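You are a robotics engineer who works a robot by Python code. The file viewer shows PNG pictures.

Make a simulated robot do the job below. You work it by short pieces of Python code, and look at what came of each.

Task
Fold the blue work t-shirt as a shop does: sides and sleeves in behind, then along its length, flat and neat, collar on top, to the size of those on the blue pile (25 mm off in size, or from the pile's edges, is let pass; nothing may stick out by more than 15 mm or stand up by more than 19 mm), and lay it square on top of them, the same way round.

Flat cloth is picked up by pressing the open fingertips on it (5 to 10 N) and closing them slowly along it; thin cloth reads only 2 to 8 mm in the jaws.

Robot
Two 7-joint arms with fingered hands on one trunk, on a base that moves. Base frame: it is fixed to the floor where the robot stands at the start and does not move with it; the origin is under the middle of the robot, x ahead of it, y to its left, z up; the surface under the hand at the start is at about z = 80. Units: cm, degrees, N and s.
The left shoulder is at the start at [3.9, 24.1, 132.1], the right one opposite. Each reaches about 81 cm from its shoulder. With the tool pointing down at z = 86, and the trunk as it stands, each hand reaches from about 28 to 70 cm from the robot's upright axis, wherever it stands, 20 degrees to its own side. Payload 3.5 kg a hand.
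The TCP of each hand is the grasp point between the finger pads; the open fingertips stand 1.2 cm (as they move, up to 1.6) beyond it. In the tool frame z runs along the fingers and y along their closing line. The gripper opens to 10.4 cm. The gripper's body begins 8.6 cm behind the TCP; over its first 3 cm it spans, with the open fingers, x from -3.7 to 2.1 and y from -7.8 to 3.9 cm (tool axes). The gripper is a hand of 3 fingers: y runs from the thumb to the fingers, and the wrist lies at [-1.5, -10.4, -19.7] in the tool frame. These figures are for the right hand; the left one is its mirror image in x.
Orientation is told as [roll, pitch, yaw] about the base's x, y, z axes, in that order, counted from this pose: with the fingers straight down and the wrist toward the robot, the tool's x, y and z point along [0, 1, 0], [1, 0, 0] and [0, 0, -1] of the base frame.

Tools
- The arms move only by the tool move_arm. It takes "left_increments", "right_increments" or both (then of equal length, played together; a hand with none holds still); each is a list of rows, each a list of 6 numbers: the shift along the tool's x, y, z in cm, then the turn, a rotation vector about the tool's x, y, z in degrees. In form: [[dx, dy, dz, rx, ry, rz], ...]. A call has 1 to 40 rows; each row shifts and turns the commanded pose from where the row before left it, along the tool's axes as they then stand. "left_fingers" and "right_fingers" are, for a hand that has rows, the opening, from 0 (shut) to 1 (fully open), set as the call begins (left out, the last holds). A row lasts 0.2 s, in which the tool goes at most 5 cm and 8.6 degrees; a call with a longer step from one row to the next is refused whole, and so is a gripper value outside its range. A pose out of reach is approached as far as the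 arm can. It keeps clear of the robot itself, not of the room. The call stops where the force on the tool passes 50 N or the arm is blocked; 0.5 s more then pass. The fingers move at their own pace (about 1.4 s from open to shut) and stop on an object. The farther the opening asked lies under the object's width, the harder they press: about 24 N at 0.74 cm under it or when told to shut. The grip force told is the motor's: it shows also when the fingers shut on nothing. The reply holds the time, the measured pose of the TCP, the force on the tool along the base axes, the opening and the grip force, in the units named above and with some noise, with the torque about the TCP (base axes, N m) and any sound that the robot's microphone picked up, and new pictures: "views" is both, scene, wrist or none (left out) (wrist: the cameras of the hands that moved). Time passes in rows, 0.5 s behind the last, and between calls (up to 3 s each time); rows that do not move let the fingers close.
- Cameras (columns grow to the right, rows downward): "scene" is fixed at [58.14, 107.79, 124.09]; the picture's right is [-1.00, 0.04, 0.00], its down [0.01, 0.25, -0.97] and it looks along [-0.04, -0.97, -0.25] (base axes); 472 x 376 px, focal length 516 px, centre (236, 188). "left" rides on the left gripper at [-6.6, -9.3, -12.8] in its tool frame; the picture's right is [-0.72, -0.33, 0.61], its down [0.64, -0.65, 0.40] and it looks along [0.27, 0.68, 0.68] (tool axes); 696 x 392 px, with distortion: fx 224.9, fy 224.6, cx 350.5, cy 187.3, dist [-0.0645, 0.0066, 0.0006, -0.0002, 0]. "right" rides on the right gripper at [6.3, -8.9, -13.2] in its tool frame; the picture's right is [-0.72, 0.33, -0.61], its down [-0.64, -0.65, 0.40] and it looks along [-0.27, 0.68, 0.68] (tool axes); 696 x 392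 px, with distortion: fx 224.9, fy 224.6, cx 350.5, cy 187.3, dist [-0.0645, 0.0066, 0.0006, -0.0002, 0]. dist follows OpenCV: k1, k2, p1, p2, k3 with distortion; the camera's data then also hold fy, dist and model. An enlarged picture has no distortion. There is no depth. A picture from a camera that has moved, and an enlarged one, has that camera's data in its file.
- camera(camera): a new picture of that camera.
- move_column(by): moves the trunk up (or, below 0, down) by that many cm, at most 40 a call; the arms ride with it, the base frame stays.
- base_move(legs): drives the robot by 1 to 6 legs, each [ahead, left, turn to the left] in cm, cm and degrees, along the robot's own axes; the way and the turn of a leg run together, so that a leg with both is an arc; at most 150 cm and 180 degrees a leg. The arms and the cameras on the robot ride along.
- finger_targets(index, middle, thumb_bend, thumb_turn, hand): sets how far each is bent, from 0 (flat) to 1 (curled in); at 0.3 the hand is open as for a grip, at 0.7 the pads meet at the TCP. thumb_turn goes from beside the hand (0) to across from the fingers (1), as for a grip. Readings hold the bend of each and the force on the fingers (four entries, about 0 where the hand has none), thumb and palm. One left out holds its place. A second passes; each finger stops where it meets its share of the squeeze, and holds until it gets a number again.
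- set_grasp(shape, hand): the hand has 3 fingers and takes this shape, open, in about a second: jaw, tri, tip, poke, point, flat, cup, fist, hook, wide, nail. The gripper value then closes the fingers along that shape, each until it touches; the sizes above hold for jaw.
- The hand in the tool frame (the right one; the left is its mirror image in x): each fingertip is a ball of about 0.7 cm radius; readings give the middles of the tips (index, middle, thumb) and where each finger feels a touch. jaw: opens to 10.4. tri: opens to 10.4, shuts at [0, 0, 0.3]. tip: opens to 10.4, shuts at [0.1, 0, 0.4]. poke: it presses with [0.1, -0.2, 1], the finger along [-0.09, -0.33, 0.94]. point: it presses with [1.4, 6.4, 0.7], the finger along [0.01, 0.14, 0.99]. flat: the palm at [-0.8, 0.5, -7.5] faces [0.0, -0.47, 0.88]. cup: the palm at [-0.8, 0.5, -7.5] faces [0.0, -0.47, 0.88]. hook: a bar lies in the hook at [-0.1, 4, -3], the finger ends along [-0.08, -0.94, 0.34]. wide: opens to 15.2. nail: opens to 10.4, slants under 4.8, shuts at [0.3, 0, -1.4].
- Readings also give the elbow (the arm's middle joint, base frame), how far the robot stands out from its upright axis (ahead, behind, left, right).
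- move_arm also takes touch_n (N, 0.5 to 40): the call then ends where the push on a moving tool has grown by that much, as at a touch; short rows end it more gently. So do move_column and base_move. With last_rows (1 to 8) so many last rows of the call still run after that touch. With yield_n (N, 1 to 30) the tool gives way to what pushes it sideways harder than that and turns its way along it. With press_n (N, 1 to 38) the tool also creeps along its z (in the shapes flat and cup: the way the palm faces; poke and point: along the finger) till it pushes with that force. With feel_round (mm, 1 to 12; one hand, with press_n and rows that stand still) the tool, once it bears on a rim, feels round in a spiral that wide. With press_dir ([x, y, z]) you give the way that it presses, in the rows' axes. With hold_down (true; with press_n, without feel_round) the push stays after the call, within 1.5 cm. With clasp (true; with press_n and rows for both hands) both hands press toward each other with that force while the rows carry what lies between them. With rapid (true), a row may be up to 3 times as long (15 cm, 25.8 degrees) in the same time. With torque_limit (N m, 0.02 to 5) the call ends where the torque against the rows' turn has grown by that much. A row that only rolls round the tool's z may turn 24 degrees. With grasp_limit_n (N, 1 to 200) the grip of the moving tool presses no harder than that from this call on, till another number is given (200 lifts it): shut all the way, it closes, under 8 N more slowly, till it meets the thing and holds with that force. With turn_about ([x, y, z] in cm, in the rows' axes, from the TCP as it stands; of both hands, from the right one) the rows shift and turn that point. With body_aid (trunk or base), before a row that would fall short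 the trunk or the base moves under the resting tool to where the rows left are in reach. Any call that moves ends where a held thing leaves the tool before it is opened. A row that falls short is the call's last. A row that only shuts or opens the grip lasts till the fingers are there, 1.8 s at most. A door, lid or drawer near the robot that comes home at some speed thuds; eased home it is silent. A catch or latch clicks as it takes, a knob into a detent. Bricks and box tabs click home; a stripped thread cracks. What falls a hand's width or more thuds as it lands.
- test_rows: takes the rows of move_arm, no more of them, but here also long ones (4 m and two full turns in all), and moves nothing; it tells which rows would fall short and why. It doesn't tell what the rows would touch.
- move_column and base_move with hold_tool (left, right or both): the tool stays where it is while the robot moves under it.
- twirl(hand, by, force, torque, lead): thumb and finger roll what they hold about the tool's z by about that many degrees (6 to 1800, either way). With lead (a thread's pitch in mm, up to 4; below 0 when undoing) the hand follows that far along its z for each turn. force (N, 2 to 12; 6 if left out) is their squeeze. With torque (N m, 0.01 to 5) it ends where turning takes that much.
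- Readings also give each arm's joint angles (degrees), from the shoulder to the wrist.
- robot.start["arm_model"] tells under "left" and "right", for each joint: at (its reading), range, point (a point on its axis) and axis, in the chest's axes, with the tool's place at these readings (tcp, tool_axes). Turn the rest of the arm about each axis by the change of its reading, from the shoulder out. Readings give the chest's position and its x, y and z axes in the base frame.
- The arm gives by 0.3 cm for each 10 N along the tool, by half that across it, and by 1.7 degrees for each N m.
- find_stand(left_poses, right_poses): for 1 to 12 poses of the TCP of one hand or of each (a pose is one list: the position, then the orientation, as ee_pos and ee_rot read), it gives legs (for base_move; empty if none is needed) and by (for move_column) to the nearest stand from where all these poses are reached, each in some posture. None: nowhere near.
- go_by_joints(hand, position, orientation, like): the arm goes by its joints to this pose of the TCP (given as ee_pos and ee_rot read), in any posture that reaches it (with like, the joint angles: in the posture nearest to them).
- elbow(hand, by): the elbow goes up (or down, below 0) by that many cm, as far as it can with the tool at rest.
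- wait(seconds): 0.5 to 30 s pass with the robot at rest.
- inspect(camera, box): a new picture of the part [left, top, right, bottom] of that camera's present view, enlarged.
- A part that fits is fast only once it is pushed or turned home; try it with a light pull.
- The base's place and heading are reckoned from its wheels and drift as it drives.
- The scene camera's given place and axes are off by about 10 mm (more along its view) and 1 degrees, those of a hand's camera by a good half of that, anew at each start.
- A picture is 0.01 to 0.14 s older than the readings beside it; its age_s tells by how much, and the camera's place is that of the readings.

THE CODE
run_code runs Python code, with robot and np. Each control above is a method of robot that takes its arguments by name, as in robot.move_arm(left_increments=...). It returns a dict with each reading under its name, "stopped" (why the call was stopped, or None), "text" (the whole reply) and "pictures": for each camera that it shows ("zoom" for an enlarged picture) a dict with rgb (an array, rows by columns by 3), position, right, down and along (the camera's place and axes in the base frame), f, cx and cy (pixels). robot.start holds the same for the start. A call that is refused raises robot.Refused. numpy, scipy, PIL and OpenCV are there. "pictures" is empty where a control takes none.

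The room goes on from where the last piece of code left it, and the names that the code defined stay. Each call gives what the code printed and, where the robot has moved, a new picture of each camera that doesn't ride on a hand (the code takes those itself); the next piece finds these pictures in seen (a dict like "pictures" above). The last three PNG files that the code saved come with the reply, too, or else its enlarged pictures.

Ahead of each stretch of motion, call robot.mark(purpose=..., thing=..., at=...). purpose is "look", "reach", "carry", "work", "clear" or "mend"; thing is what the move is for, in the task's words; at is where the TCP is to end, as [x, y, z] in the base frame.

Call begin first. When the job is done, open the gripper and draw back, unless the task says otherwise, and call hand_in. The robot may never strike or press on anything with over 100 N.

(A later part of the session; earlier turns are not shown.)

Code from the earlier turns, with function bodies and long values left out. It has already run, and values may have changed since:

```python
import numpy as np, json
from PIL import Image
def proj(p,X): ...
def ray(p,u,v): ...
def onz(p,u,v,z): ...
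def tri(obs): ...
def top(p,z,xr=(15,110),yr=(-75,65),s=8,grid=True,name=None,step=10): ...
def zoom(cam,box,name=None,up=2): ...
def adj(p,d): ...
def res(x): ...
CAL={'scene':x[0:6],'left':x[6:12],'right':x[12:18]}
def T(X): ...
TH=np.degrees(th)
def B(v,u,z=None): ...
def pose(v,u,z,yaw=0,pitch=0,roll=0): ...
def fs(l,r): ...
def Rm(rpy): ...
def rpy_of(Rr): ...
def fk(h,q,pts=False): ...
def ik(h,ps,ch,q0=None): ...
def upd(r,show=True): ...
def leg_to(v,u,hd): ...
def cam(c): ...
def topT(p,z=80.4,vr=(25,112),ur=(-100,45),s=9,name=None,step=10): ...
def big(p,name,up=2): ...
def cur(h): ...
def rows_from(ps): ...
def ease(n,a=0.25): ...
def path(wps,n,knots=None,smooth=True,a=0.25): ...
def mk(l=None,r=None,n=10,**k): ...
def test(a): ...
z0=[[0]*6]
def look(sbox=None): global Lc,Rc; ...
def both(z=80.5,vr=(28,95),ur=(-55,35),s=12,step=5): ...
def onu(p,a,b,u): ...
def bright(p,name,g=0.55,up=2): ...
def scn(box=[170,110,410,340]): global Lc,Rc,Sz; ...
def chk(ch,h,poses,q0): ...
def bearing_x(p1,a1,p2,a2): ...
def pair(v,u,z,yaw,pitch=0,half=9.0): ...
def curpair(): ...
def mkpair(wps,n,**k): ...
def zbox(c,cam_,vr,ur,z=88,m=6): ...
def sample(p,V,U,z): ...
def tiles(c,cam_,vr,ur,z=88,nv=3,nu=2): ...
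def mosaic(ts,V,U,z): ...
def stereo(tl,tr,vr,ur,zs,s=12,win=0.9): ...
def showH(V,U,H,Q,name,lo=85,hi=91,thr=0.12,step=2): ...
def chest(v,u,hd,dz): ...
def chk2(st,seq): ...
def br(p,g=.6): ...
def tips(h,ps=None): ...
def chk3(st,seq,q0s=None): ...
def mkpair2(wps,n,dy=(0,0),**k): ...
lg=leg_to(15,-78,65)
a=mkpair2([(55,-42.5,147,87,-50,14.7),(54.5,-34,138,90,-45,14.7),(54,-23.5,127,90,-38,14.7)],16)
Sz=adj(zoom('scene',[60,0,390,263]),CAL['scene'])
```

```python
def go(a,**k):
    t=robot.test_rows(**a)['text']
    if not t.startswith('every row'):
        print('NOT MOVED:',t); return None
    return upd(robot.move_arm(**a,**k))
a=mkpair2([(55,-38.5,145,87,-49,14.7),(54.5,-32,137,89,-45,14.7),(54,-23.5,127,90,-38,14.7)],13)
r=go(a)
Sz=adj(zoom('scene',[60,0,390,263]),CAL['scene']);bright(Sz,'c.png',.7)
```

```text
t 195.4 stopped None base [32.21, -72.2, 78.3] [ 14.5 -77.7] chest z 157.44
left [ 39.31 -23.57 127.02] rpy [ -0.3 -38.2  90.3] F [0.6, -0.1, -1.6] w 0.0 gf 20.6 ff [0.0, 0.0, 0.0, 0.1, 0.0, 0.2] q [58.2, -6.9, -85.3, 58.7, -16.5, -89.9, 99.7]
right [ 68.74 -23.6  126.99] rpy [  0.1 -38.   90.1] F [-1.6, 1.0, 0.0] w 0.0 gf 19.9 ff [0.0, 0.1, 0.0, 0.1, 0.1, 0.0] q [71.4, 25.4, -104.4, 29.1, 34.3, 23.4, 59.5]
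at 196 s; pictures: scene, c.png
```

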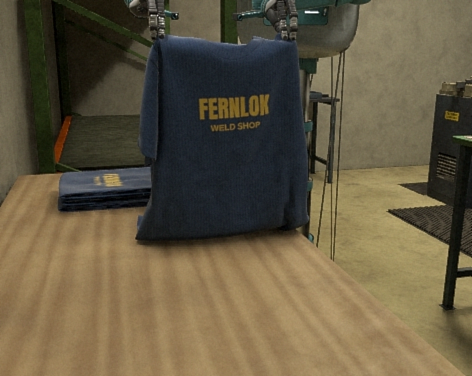

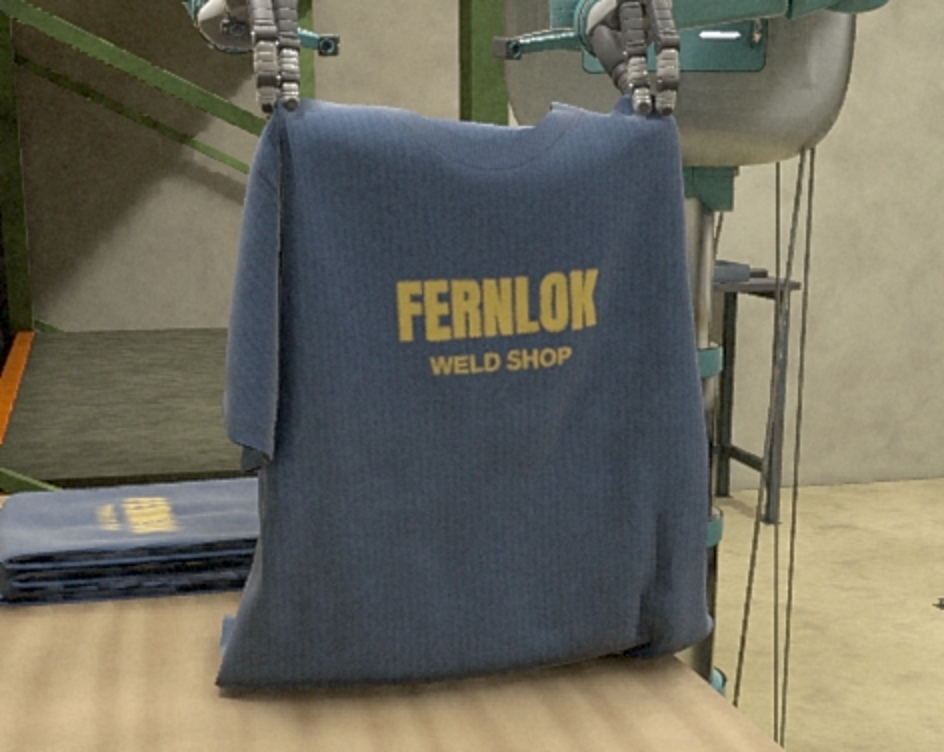

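```python
r=upd(robot.base_move(legs=[leg_to(15,-61,65)],hold_tool='both'))
r=upd(robot.move_column(by=-18,hold_tool='both'))
a=mkpair2([(54,-14,118.5,90,-36,14.7),(54,-5,109,90,-32,14.7)],11)
r=go(a)
Sz=adj(zoom('scene',[60,40,390,303]),CAL['scene']);bright(Sz,'c.png',.7)
Lc=cam('left');Rc=cam('right');bright(Lc,'a.png',.55);bright(Rc,'b.png',.55)
```

```text
t 201.0 stopped None base [29.37, -55.87, 78.3] [ 15.6 -61.2] chest z 157.37
left [ 39.23 -23.83 126.95] rpy [ -0.1 -37.7  90.5] F [0.9, 0.5, -1.5] w 0.0 gf 20.2 ff [0.0, 0.1, 0.1, 0.0, 0.1, 0.0] q [47.1, -12.6, -89.8, 78.4, -26.5, -115.4, 96.6]
right [ 68.69 -23.74 126.92] rpy [  0.  -38.   90.5] F [-1.3, 0.8, -0.3] w 0.0 gf 20.8 ff [0.0, 0.0, 0.1, 0.1, 0.0, 0.1] q [43.9, 63.2, -67.3, 86.0, 39.2, 6.4, 31.0]
t 202.9 stopped None base [29.37, -55.87, 78.3] [ 15.6 -61.2] chest z 151.17
left [ 39.27 -23.82 126.97] rpy [ -0.1 -37.7  90.5] F [1.0, 0.0, -1.5] w 0.0 gf 20.3 ff [0.1, 0.0, 0.0, 0.0, 0.1, 0.0] q [41.7, -14.3, -76.3, 86.6, -42.0, -115.0, 78.2]
right [ 68.73 -23.73 126.9 ] rpy [  0.  -38.   90.5] F [-1.7, 0.8, -0.4] w 0.0 gf 19.6 ff [0.0, 0.0, 0.1, 0.0, 0.0, 0.1] q [55.5, 69.2, -74.0, 94.0, 37.6, 1.1, 38.8]
NOT MOVED: left hand would fall short: row 11 (row 11: the arm is stretched; short by 0.6 cm and 0.0 degrees; the last pose is in reach with the trunk moved by -10.0 cm; with body_aid the robot looks for a place from which the rows are in reach)
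right hand would fall short: row 8, 9, 10, 11 (row 8: the arm is stretched; short by 0.5 cm and 0.0 degrees; the last pose is in reach with the trunk moved by -25.0 cm; with body_aid the robot looks for a place from which the rows are in reach)
left fingertips at the last pose, as now bent (base frame): [[40.0, 4.7, 108.7], [38.2, 4.6, 108.7], [39.2, 3.6, 108.1]]
right fingertips at the last pose, as now bent (base frame): [[67.2, 11.2, 108.7], [68.9, 11.6, 108.8], [68.3, 10.9, 108.4]]
at 203 s; pictures: scene, c.png, a.png, b.png
```

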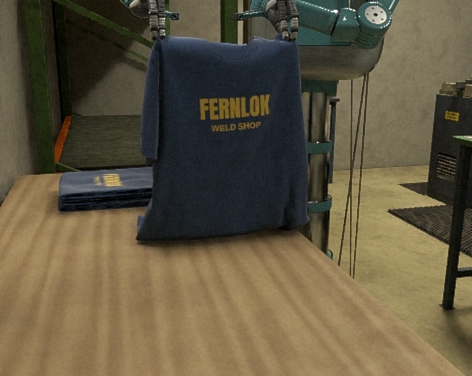

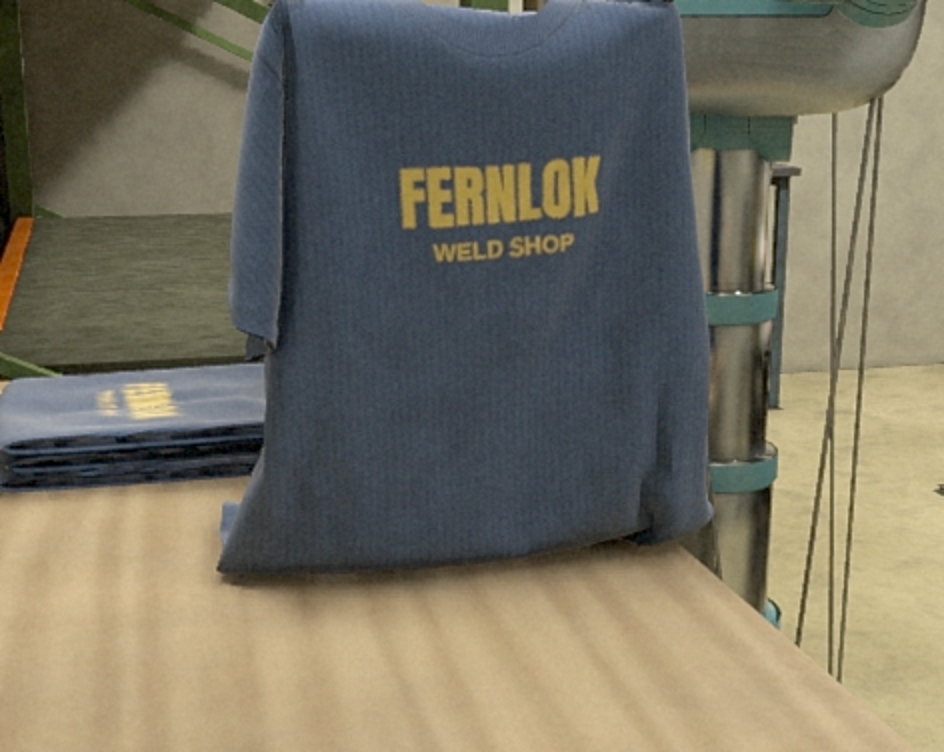

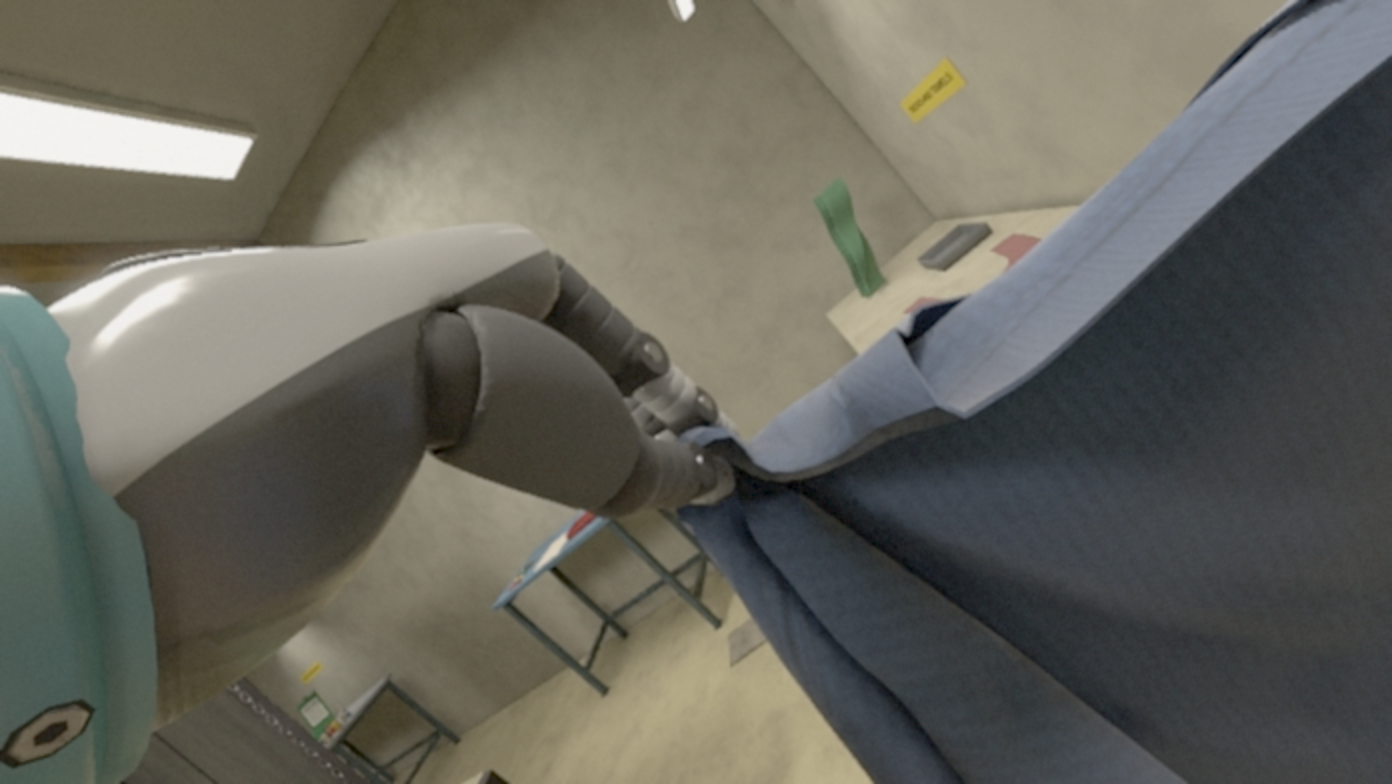

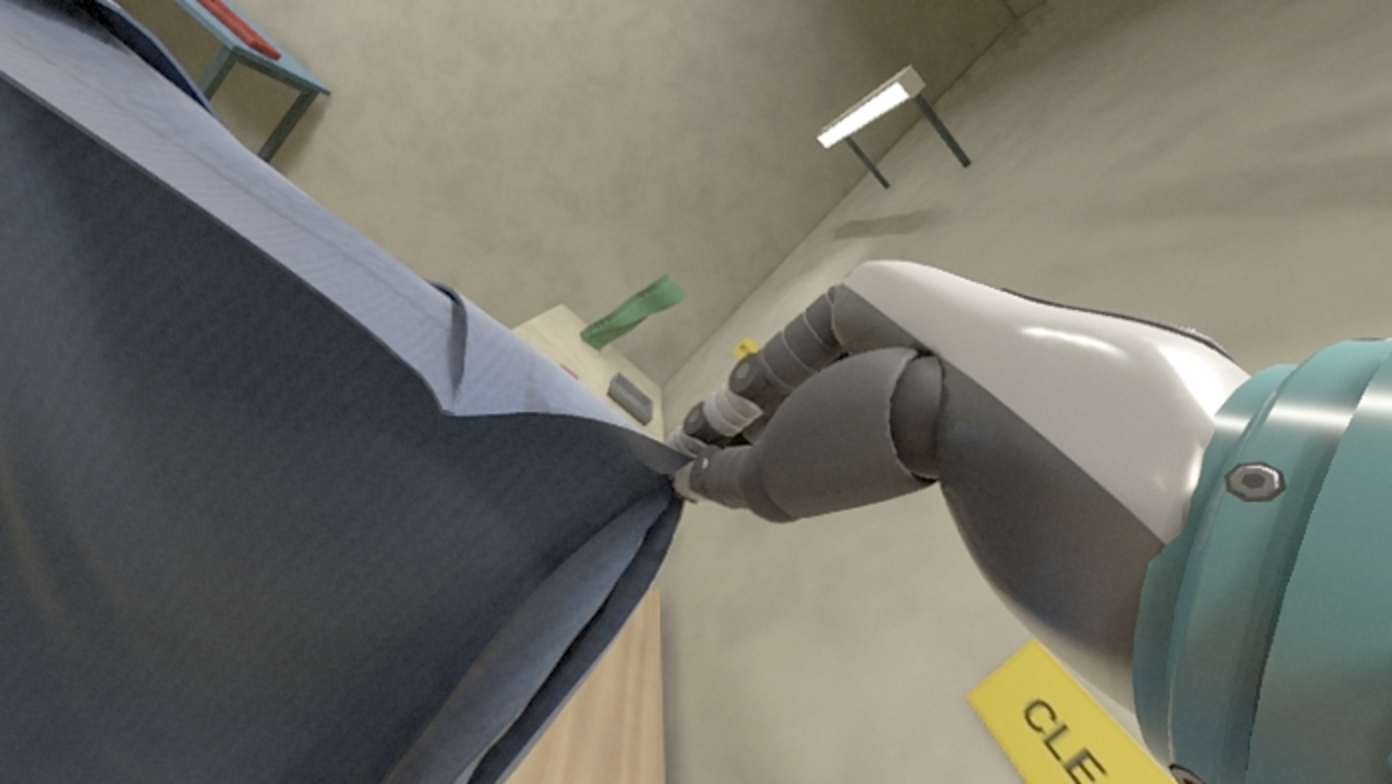

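```python
r=go(mkpair2([(55,-12.5,121,90,-36,14.7)],7))
if r:
    r=upd(robot.move_column(by=-14))
    r=upd(robot.base_move(legs=[leg_to(16,-40,65)]))
    print(np.round(curpair(),1))
Sz=adj(zoom('scene',[60,90,390,353]),CAL['scene']);bright(Sz,'c.png',.7)
```

```text
t 205.0 stopped None base [29.37, -55.87, 78.3] [ 15.6 -61.2] chest z 150.89
left [ 40.23 -12.51 120.97] rpy [ -0.3 -36.   90.4] F [0.9, -0.1, -1.0] w 0.0 gf 20.2 ff [0.0, 0.0, 0.0, 0.0, 0.1, 0.0] q [54.7, -7.9, -83.2, 67.9, -19.2, -98.6, 96.1]
right [ 69.7  -12.52 121.  ] rpy [  0.1 -35.8  89.8] F [-2.0, 0.9, -0.1] w 0.0 gf 20.6 ff [0.0, 0.1, 0.0, 0.0, 0.0, 0.0] q [70.4, 43.4, -96.0, 58.4, 37.5, 10.8, 47.1]
t 207.5 stopped None base [29.37, -55.87, 78.3] [ 15.6 -61.2] chest z 136.93
left [ 40.22 -12.48 107.06] rpy [ -0.3 -36.   90.4] F [0.6, 0.4, -1.1] w 0.0 gf 20.5 ff [0.1, 0.0, 0.0, 0.0, 0.0, 0.1] q [55.7, -7.3, -83.4, 70.7, -19.8, -100.6, 95.8]
right [ 69.68 -12.51 107.12] rpy [  0.  -35.9  89.8] F [-1.7, 1.2, -0.5] w 0.0 gf 20.2 ff [0.0, 0.0, 0.1, 0.1, 0.0, 0.0] q [67.9, 46.0, -88.4, 63.0, 25.7, 7.6, 54.0]
t 209.7 stopped None base [25.03, -35.93, 78.5] [ 16.  -40.8] chest z 136.91
left [ 40.6    8.09 106.97] rpy [ -0.2 -35.9  90.4] F [0.9, 0.4, -1.3] w 0.0 gf 20.4 ff [0.1, 0.0, 0.0, 0.0, 0.1, 0.0] q [55.6, -7.3, -83.5, 70.7, -19.9, -100.7, 95.8]
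right [ 70.02   8.15 106.99] rpy [  0.  -35.8  89.8] F [-1.4, 0.4, 0.2] w 0.0 gf 19.7 ff [0.0, 0.0, 0.0, 0.0, 0.0, 0.1] q [67.8, 46.0, -88.3, 63.0, 25.7, 7.6, 53.9]
[ 55.3   8.1 107.   90.1 -35.8  14.7]
at 210 s; pictures: scene, c.png
```

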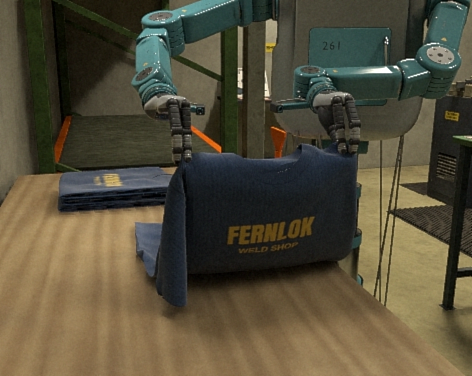

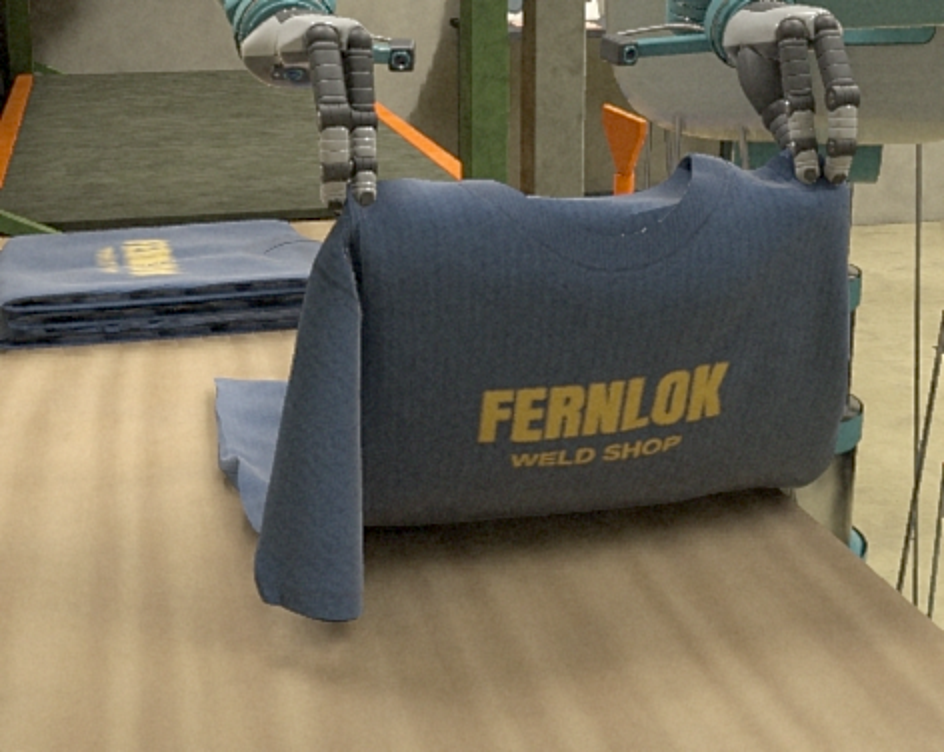

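```python
r=upd(robot.move_column(by=-13))
r=upd(robot.base_move(legs=[leg_to(16.3,-29,65)]))
c=curpair();print(np.round(c,1))
a=mkpair2([(55.3,22.5,87,90,-22,14.7),(55.3,25,82.8,90,-12,14.7)],8)
test(a)
Sz=adj(zoom('scene',[90,100,436,376]),CAL['scene']);bright(Sz,'c.png',.7)
```

```text
t 215.9 stopped None base [25.01, -35.89, 78.5] [ 16.  -40.7] chest z 123.96
left [40.62  8.09 94.04] rpy [ -0.3 -36.   90.4] F [0.9, 0.5, -1.0] w 0.0 gf 19.7 ff [0.0, 0.1, 0.0, 0.0, 0.1, 0.0] q [57.4, -6.2, -83.7, 76.6, -22.0, -105.1, 94.6]
right [70.03  8.16 94.08] rpy [  0.  -35.9  89.8] F [-2.0, 1.1, 0.0] w 0.0 gf 20.2 ff [0.0, 0.0, 0.0, 0.1, 0.0, 0.0] q [66.7, 50.8, -81.7, 72.0, 26.1, 3.3, 49.8]
t 217.6 stopped None base [22.5, -24.16, 78.3] [ 16.3 -28.7] chest z 123.94
left [40.98 19.69 93.94] rpy [ -0.2 -35.9  90.4] F [0.8, 0.1, -1.0] w 0.0 gf 20.0 ff [0.1, 0.0, 0.1, 0.0, 0.0, 0.1] q [57.3, -6.2, -83.7, 76.6, -22.0, -105.1, 94.7]
right [70.4  19.78 94.01] rpy [  0.  -35.8  89.8] F [-2.0, 0.2, -0.2] w 0.0 gf 19.6 ff [0.0, 0.1, 0.0, 0.0, 0.0, 0.0] q [66.8, 50.8, -81.8, 72.1, 26.1, 3.3, 49.8]
[ 55.7  19.7  94.   90.2 -35.8  14.7]
right hand would fall short: row 7, 8 (row 7: the arm is stretched; short by 0.5 cm and 1.0 degrees; the last pose is in reach with the trunk moved by -10.0 cm; with body_aid the robot looks for a place from which the rows are in reach)
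left fingertips at the last pose, as now bent (base frame): [[34.3, 34.0, 82.5], [32.6, 34.0, 82.4], [33.6, 32.8, 82.2]]
right fingertips at the last pose, as now bent (base frame): [[61.6, 40.6, 82.4], [63.2, 40.9, 82.5], [62.7, 40.2, 82.4]]
at 218 s; pictures: scene, c.png
```

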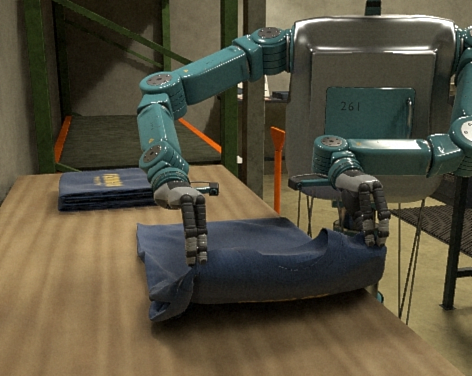

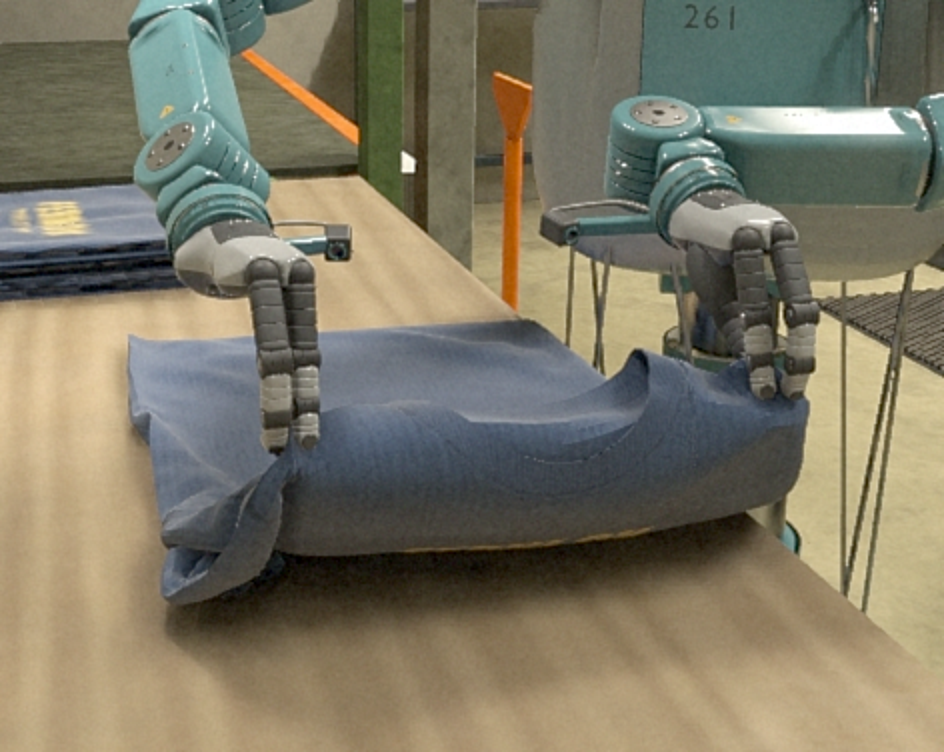

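```python
print('far hem',T(onz(Sz,128/2,337/2,80.6)).round(1),'near hem at edge',T(onz(Sz,527/2,320/2,80.4)).round(1),'far side',T(onz(Sz,160/2,490/2,80.6)).round(1))
topT(Sz,80.5,(25,100),(-55,40),11,'b.png',5)
S2=adj(zoom('scene',[130,235,250,335]),CAL['scene']);bright(S2,'c.png',.55)
```

```text
far hem [ 73.1 -39.8  80.6] near hem at edge [ 34.1 -35.7  80.4] far side [73.8 -4.7 80.6]
at 218 s; pictures: b.png, c.png
```

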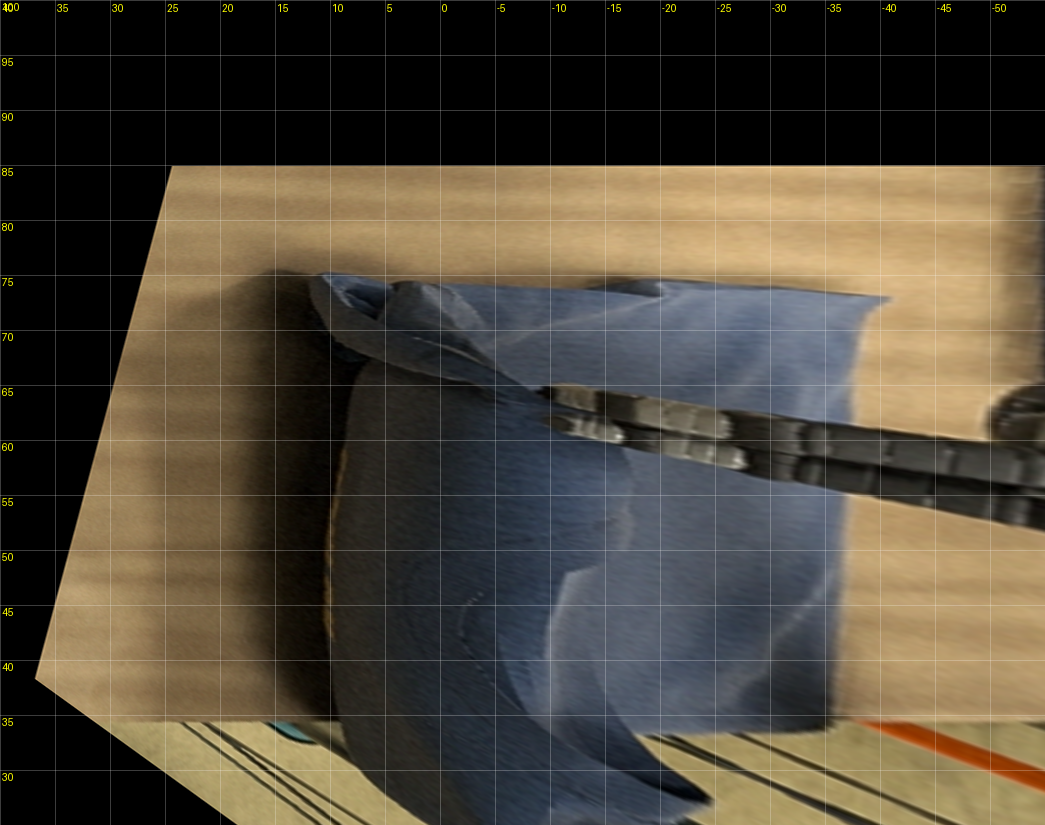

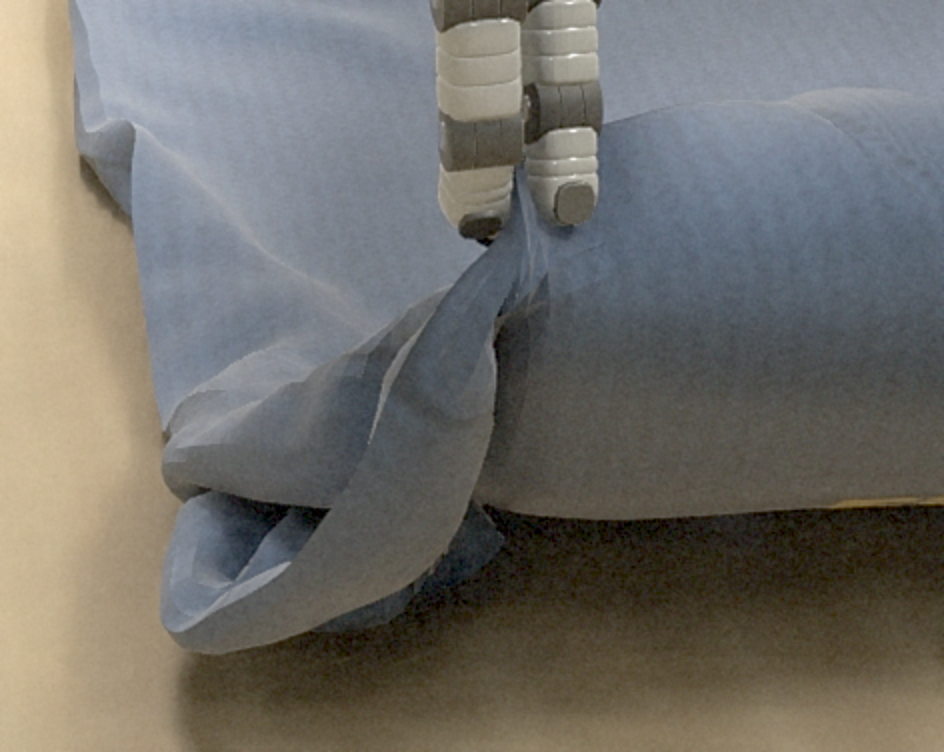

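```python
r=upd(robot.base_move(legs=[leg_to(16.3,-16.5,57)]))
print(np.round(curpair(),1))
r=go(mkpair2([(61.5,27,87,81,-22,14.9),(61,29,82.8,80,-10,15.0)],8))
Sz=adj(zoom('scene',[90,120,412,376]),CAL['scene']);bright(Sz,'c.png',.7)
```

```text
t 219.6 stopped None base [19.51, -13.07, 70.7] [ 15.9 -17.3] chest z 123.94
left [47.36 27.53 93.95] rpy [ -0.2 -35.9  82.6] F [0.6, 0.3, -0.7] w 0.0 gf 20.4 ff [0.1, 0.0, 0.0, 0.1, 0.0, 0.0] q [57.3, -6.2, -83.7, 76.6, -22.0, -105.1, 94.7]
right [76.51 23.63 94.  ] rpy [  0.  -35.8  82.1] F [-2.0, 1.6, -0.9] w 0.0 gf 20.2 ff [0.0, 0.1, 0.1, 0.0, 0.1, 0.1] q [66.8, 50.8, -81.8, 72.0, 26.1, 3.4, 49.8]
[ 61.9  25.6  94.   82.4 -35.8  14.7]
t 222.8 stopped None base [19.5, -13.02, 70.6] [ 15.9 -17.2] chest z 124.01
left [46.27 31.62 82.8 ] rpy [ -0.1 -10.   80.1] F [1.3, -0.1, 1.4] w 0.0 gf 19.6 ff [0.0, 0.1, 0.1, 0.0, 0.0, 0.0] q [60.1, -0.9, -82.3, 62.9, 6.9, -81.6, 95.0]
right [75.83 26.28 82.79] rpy [ -0.2 -10.1  80. ] F [-4.1, 3.1, -0.3] w 0.0 gf 19.9 ff [0.0, 0.1, 0.1, 0.0, 0.0, 0.0] q [85.4, 18.6, -147.5, 34.5, 31.2, 16.1, 96.7]
at 223 s; pictures: scene, c.png
```

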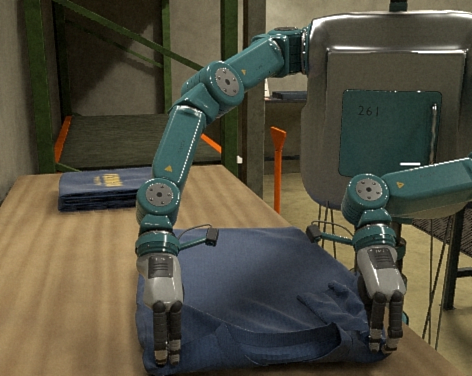

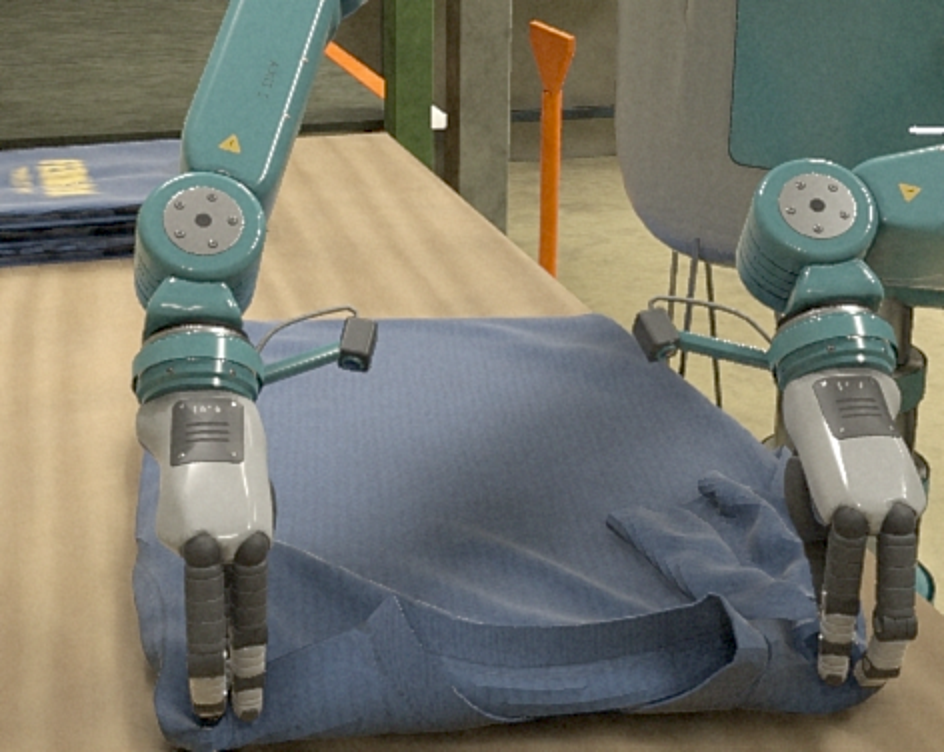

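```python
robot.mark(purpose='clear',thing='blue work t-shirt',at=pose(47,33,96)[:3])
a=mk([pose(46.6,34.5,83.2,yaw=80,pitch=-10),pose(46.6,35,88,yaw=78,pitch=-10),pose(46,30,98,yaw=66,pitch=-8)],
     [pose(76.0,27.6,83.6,yaw=80,pitch=-14),pose(76,28.3,88,yaw=78,pitch=-14),pose(72,18,98,yaw=62,pitch=-8)],10,knots=[0,3,7,17])
a={k:z0*3+v for k,v in a.items()}
r=go(a,left_fingers=0.45,right_fingers=0.45)
Sz=adj(zoom('scene',[90,120,412,376]),CAL['scene']);bright(Sz,'c.png',.7)
Lc=cam('left');Rc=cam('right');bright(Lc,'a.png',.6);bright(Rc,'b.png',.6)
```

```text
t 227.0 stopped None base [19.5, -13.02, 70.6] [ 15.9 -17.2] chest z 123.98
left [45.91 30.   97.94] rpy [-0.1 -8.1 66. ] F [0.6, -1.0, 0.2] w 4.7 gf 0.1 ff [0.1, 0.1, 0.0, 0.0, 0.0, 0.0] q [72.0, 9.5, -75.1, 90.9, 21.3, -93.6, 79.3]
right [71.98 18.02 97.99] rpy [ 0.2 -7.9 61.8] F [-2.8, 2.2, -1.4] w 4.66 gf 0.0 ff [0.0, 0.1, 0.1, 0.1, 0.1, 0.0] q [115.6, 47.2, -133.5, 97.4, 49.6, -33.0, 75.1]
at 227 s; pictures: scene, c.png, a.png, b.png
```

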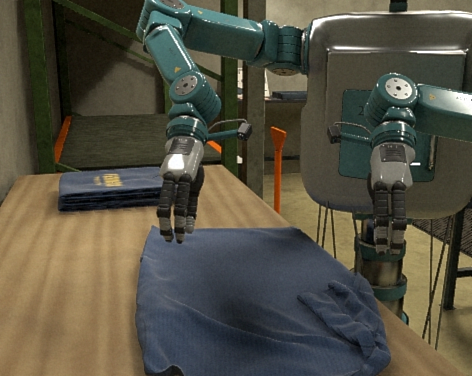

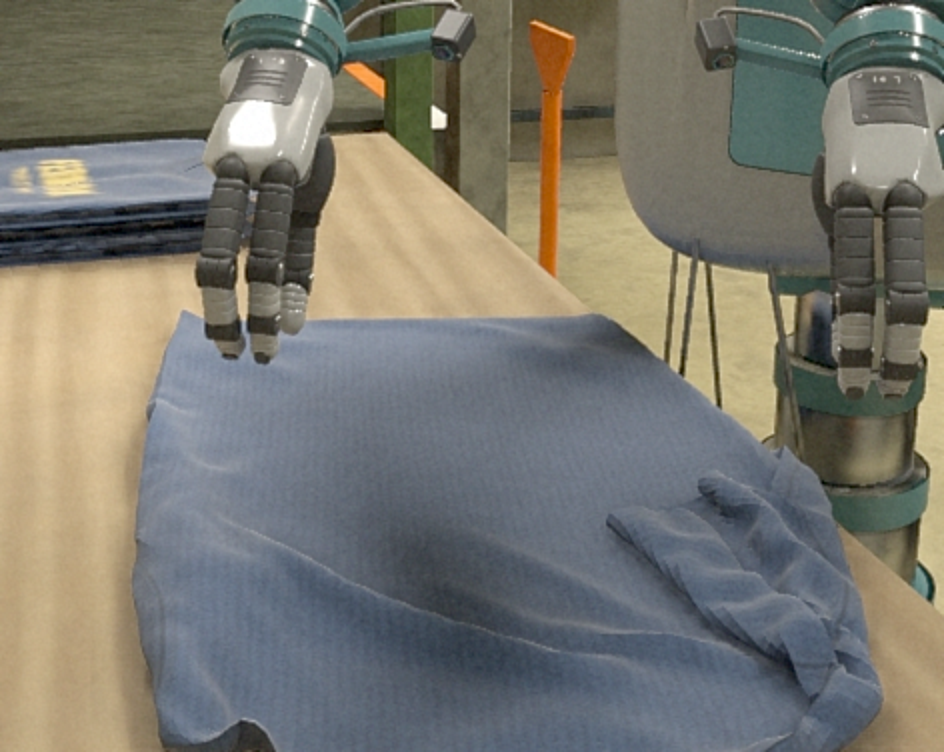

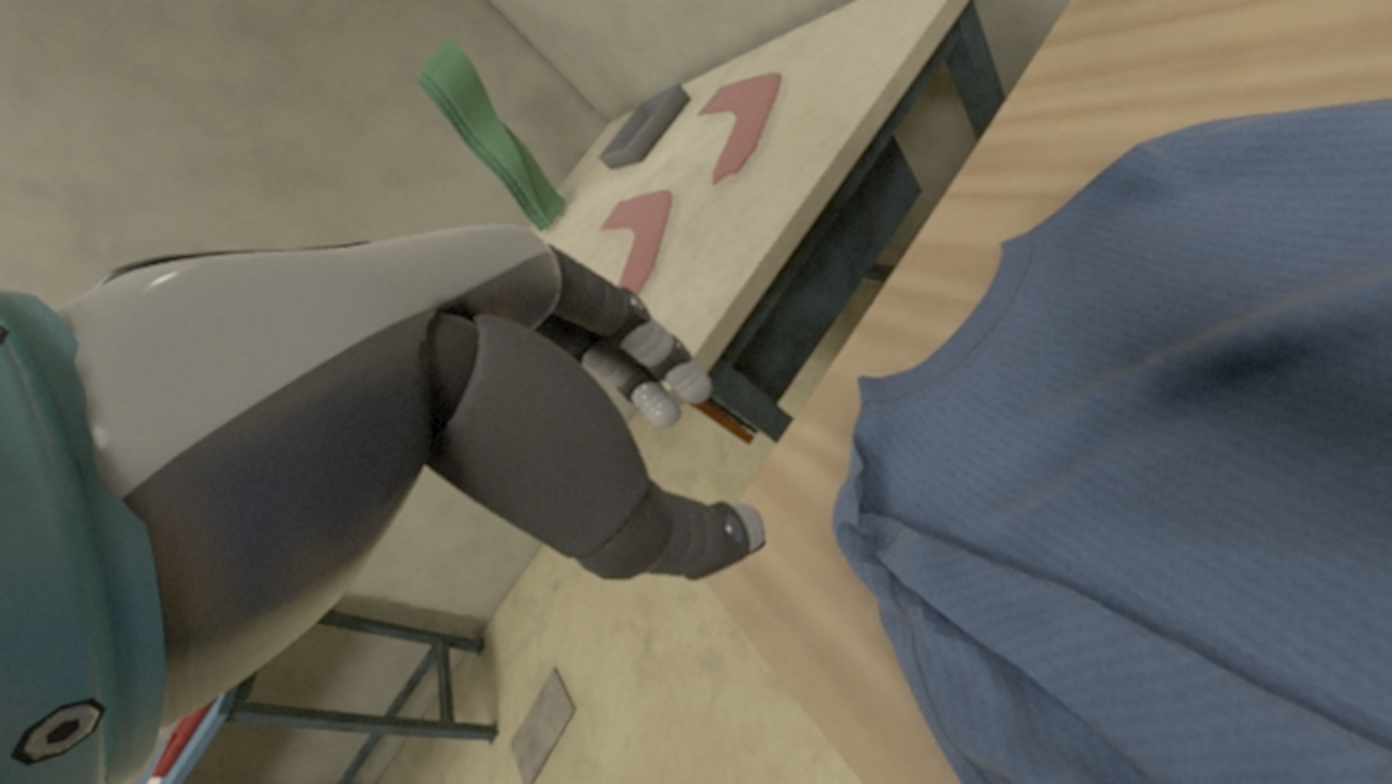

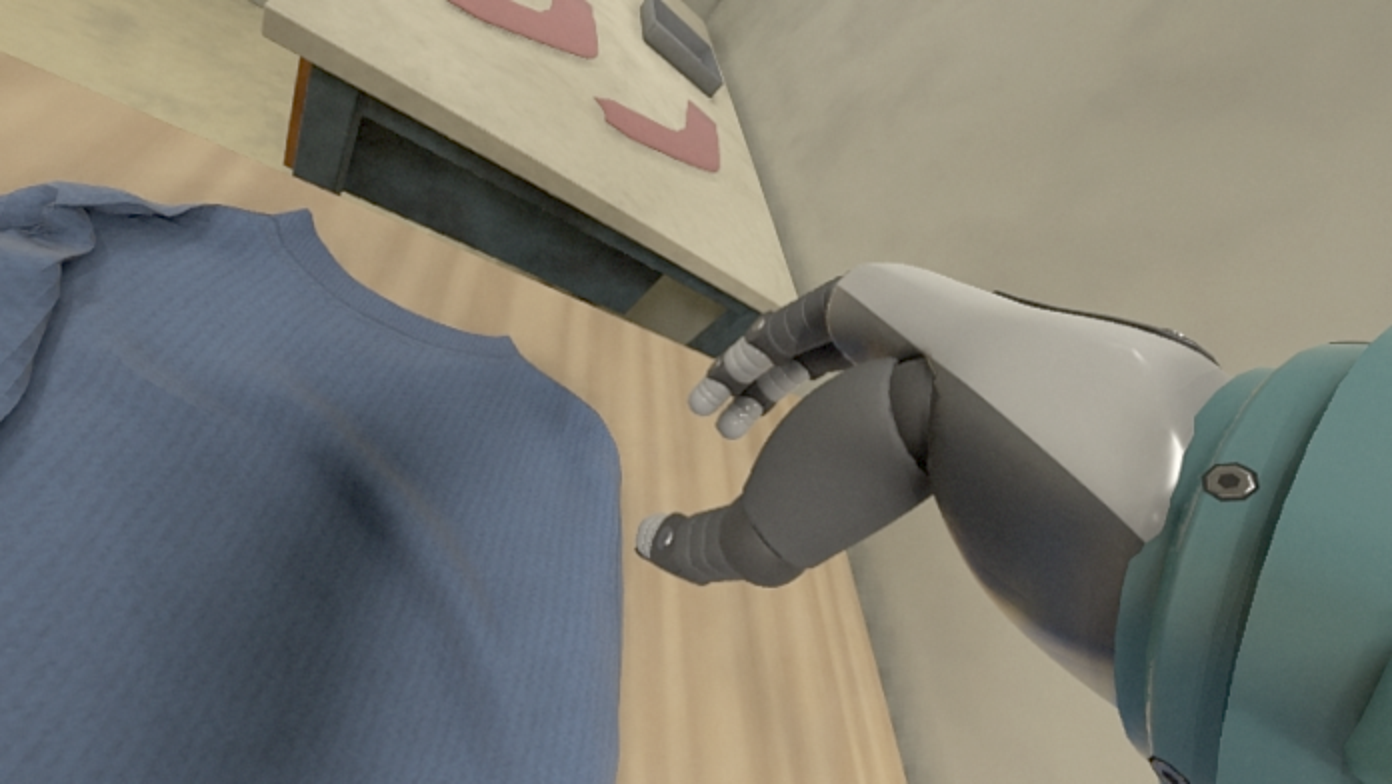

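```python
i1=topT(Sz,80.6,(25,100),(-45,45),8,None,5); i2=topT(Rc,80.6,(25,100),(-45,45),8,None,5); i3=topT(Lc,80.6,(25,100),(-45,45),8,None,5)
W=Image.new('RGB',(1440,1200)); 
for k,i in enumerate([i1,i2,i3]): W.paste(i.point(lambda x:int(255*(x/255)**.7)),((k%2)*720,(k//2)*600))
W.save('a.png')
print(robot.start['pictures'].keys())
P0={c:adj(robot.start['pictures'][c],CAL[c]) for c in robot.start['pictures']}
W=Image.new('RGB',(1520,1440))
for k,c in enumerate(P0): W.paste(topT(P0[c],80.4,(25,115),(-50,45),8,None,10).point(lambda x:int(255*(x/255)**.7)),((k%2)*760,(k//2)*720))
W.save('b.png')
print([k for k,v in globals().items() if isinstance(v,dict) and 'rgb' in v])
```

```text
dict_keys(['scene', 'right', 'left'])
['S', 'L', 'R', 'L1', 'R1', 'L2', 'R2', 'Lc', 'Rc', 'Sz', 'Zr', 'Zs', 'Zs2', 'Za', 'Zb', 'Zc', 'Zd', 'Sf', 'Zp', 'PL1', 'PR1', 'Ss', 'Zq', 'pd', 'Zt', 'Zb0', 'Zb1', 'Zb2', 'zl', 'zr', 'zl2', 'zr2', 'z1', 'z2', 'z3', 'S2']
at 227 s; pictures: a.png, b.png
```

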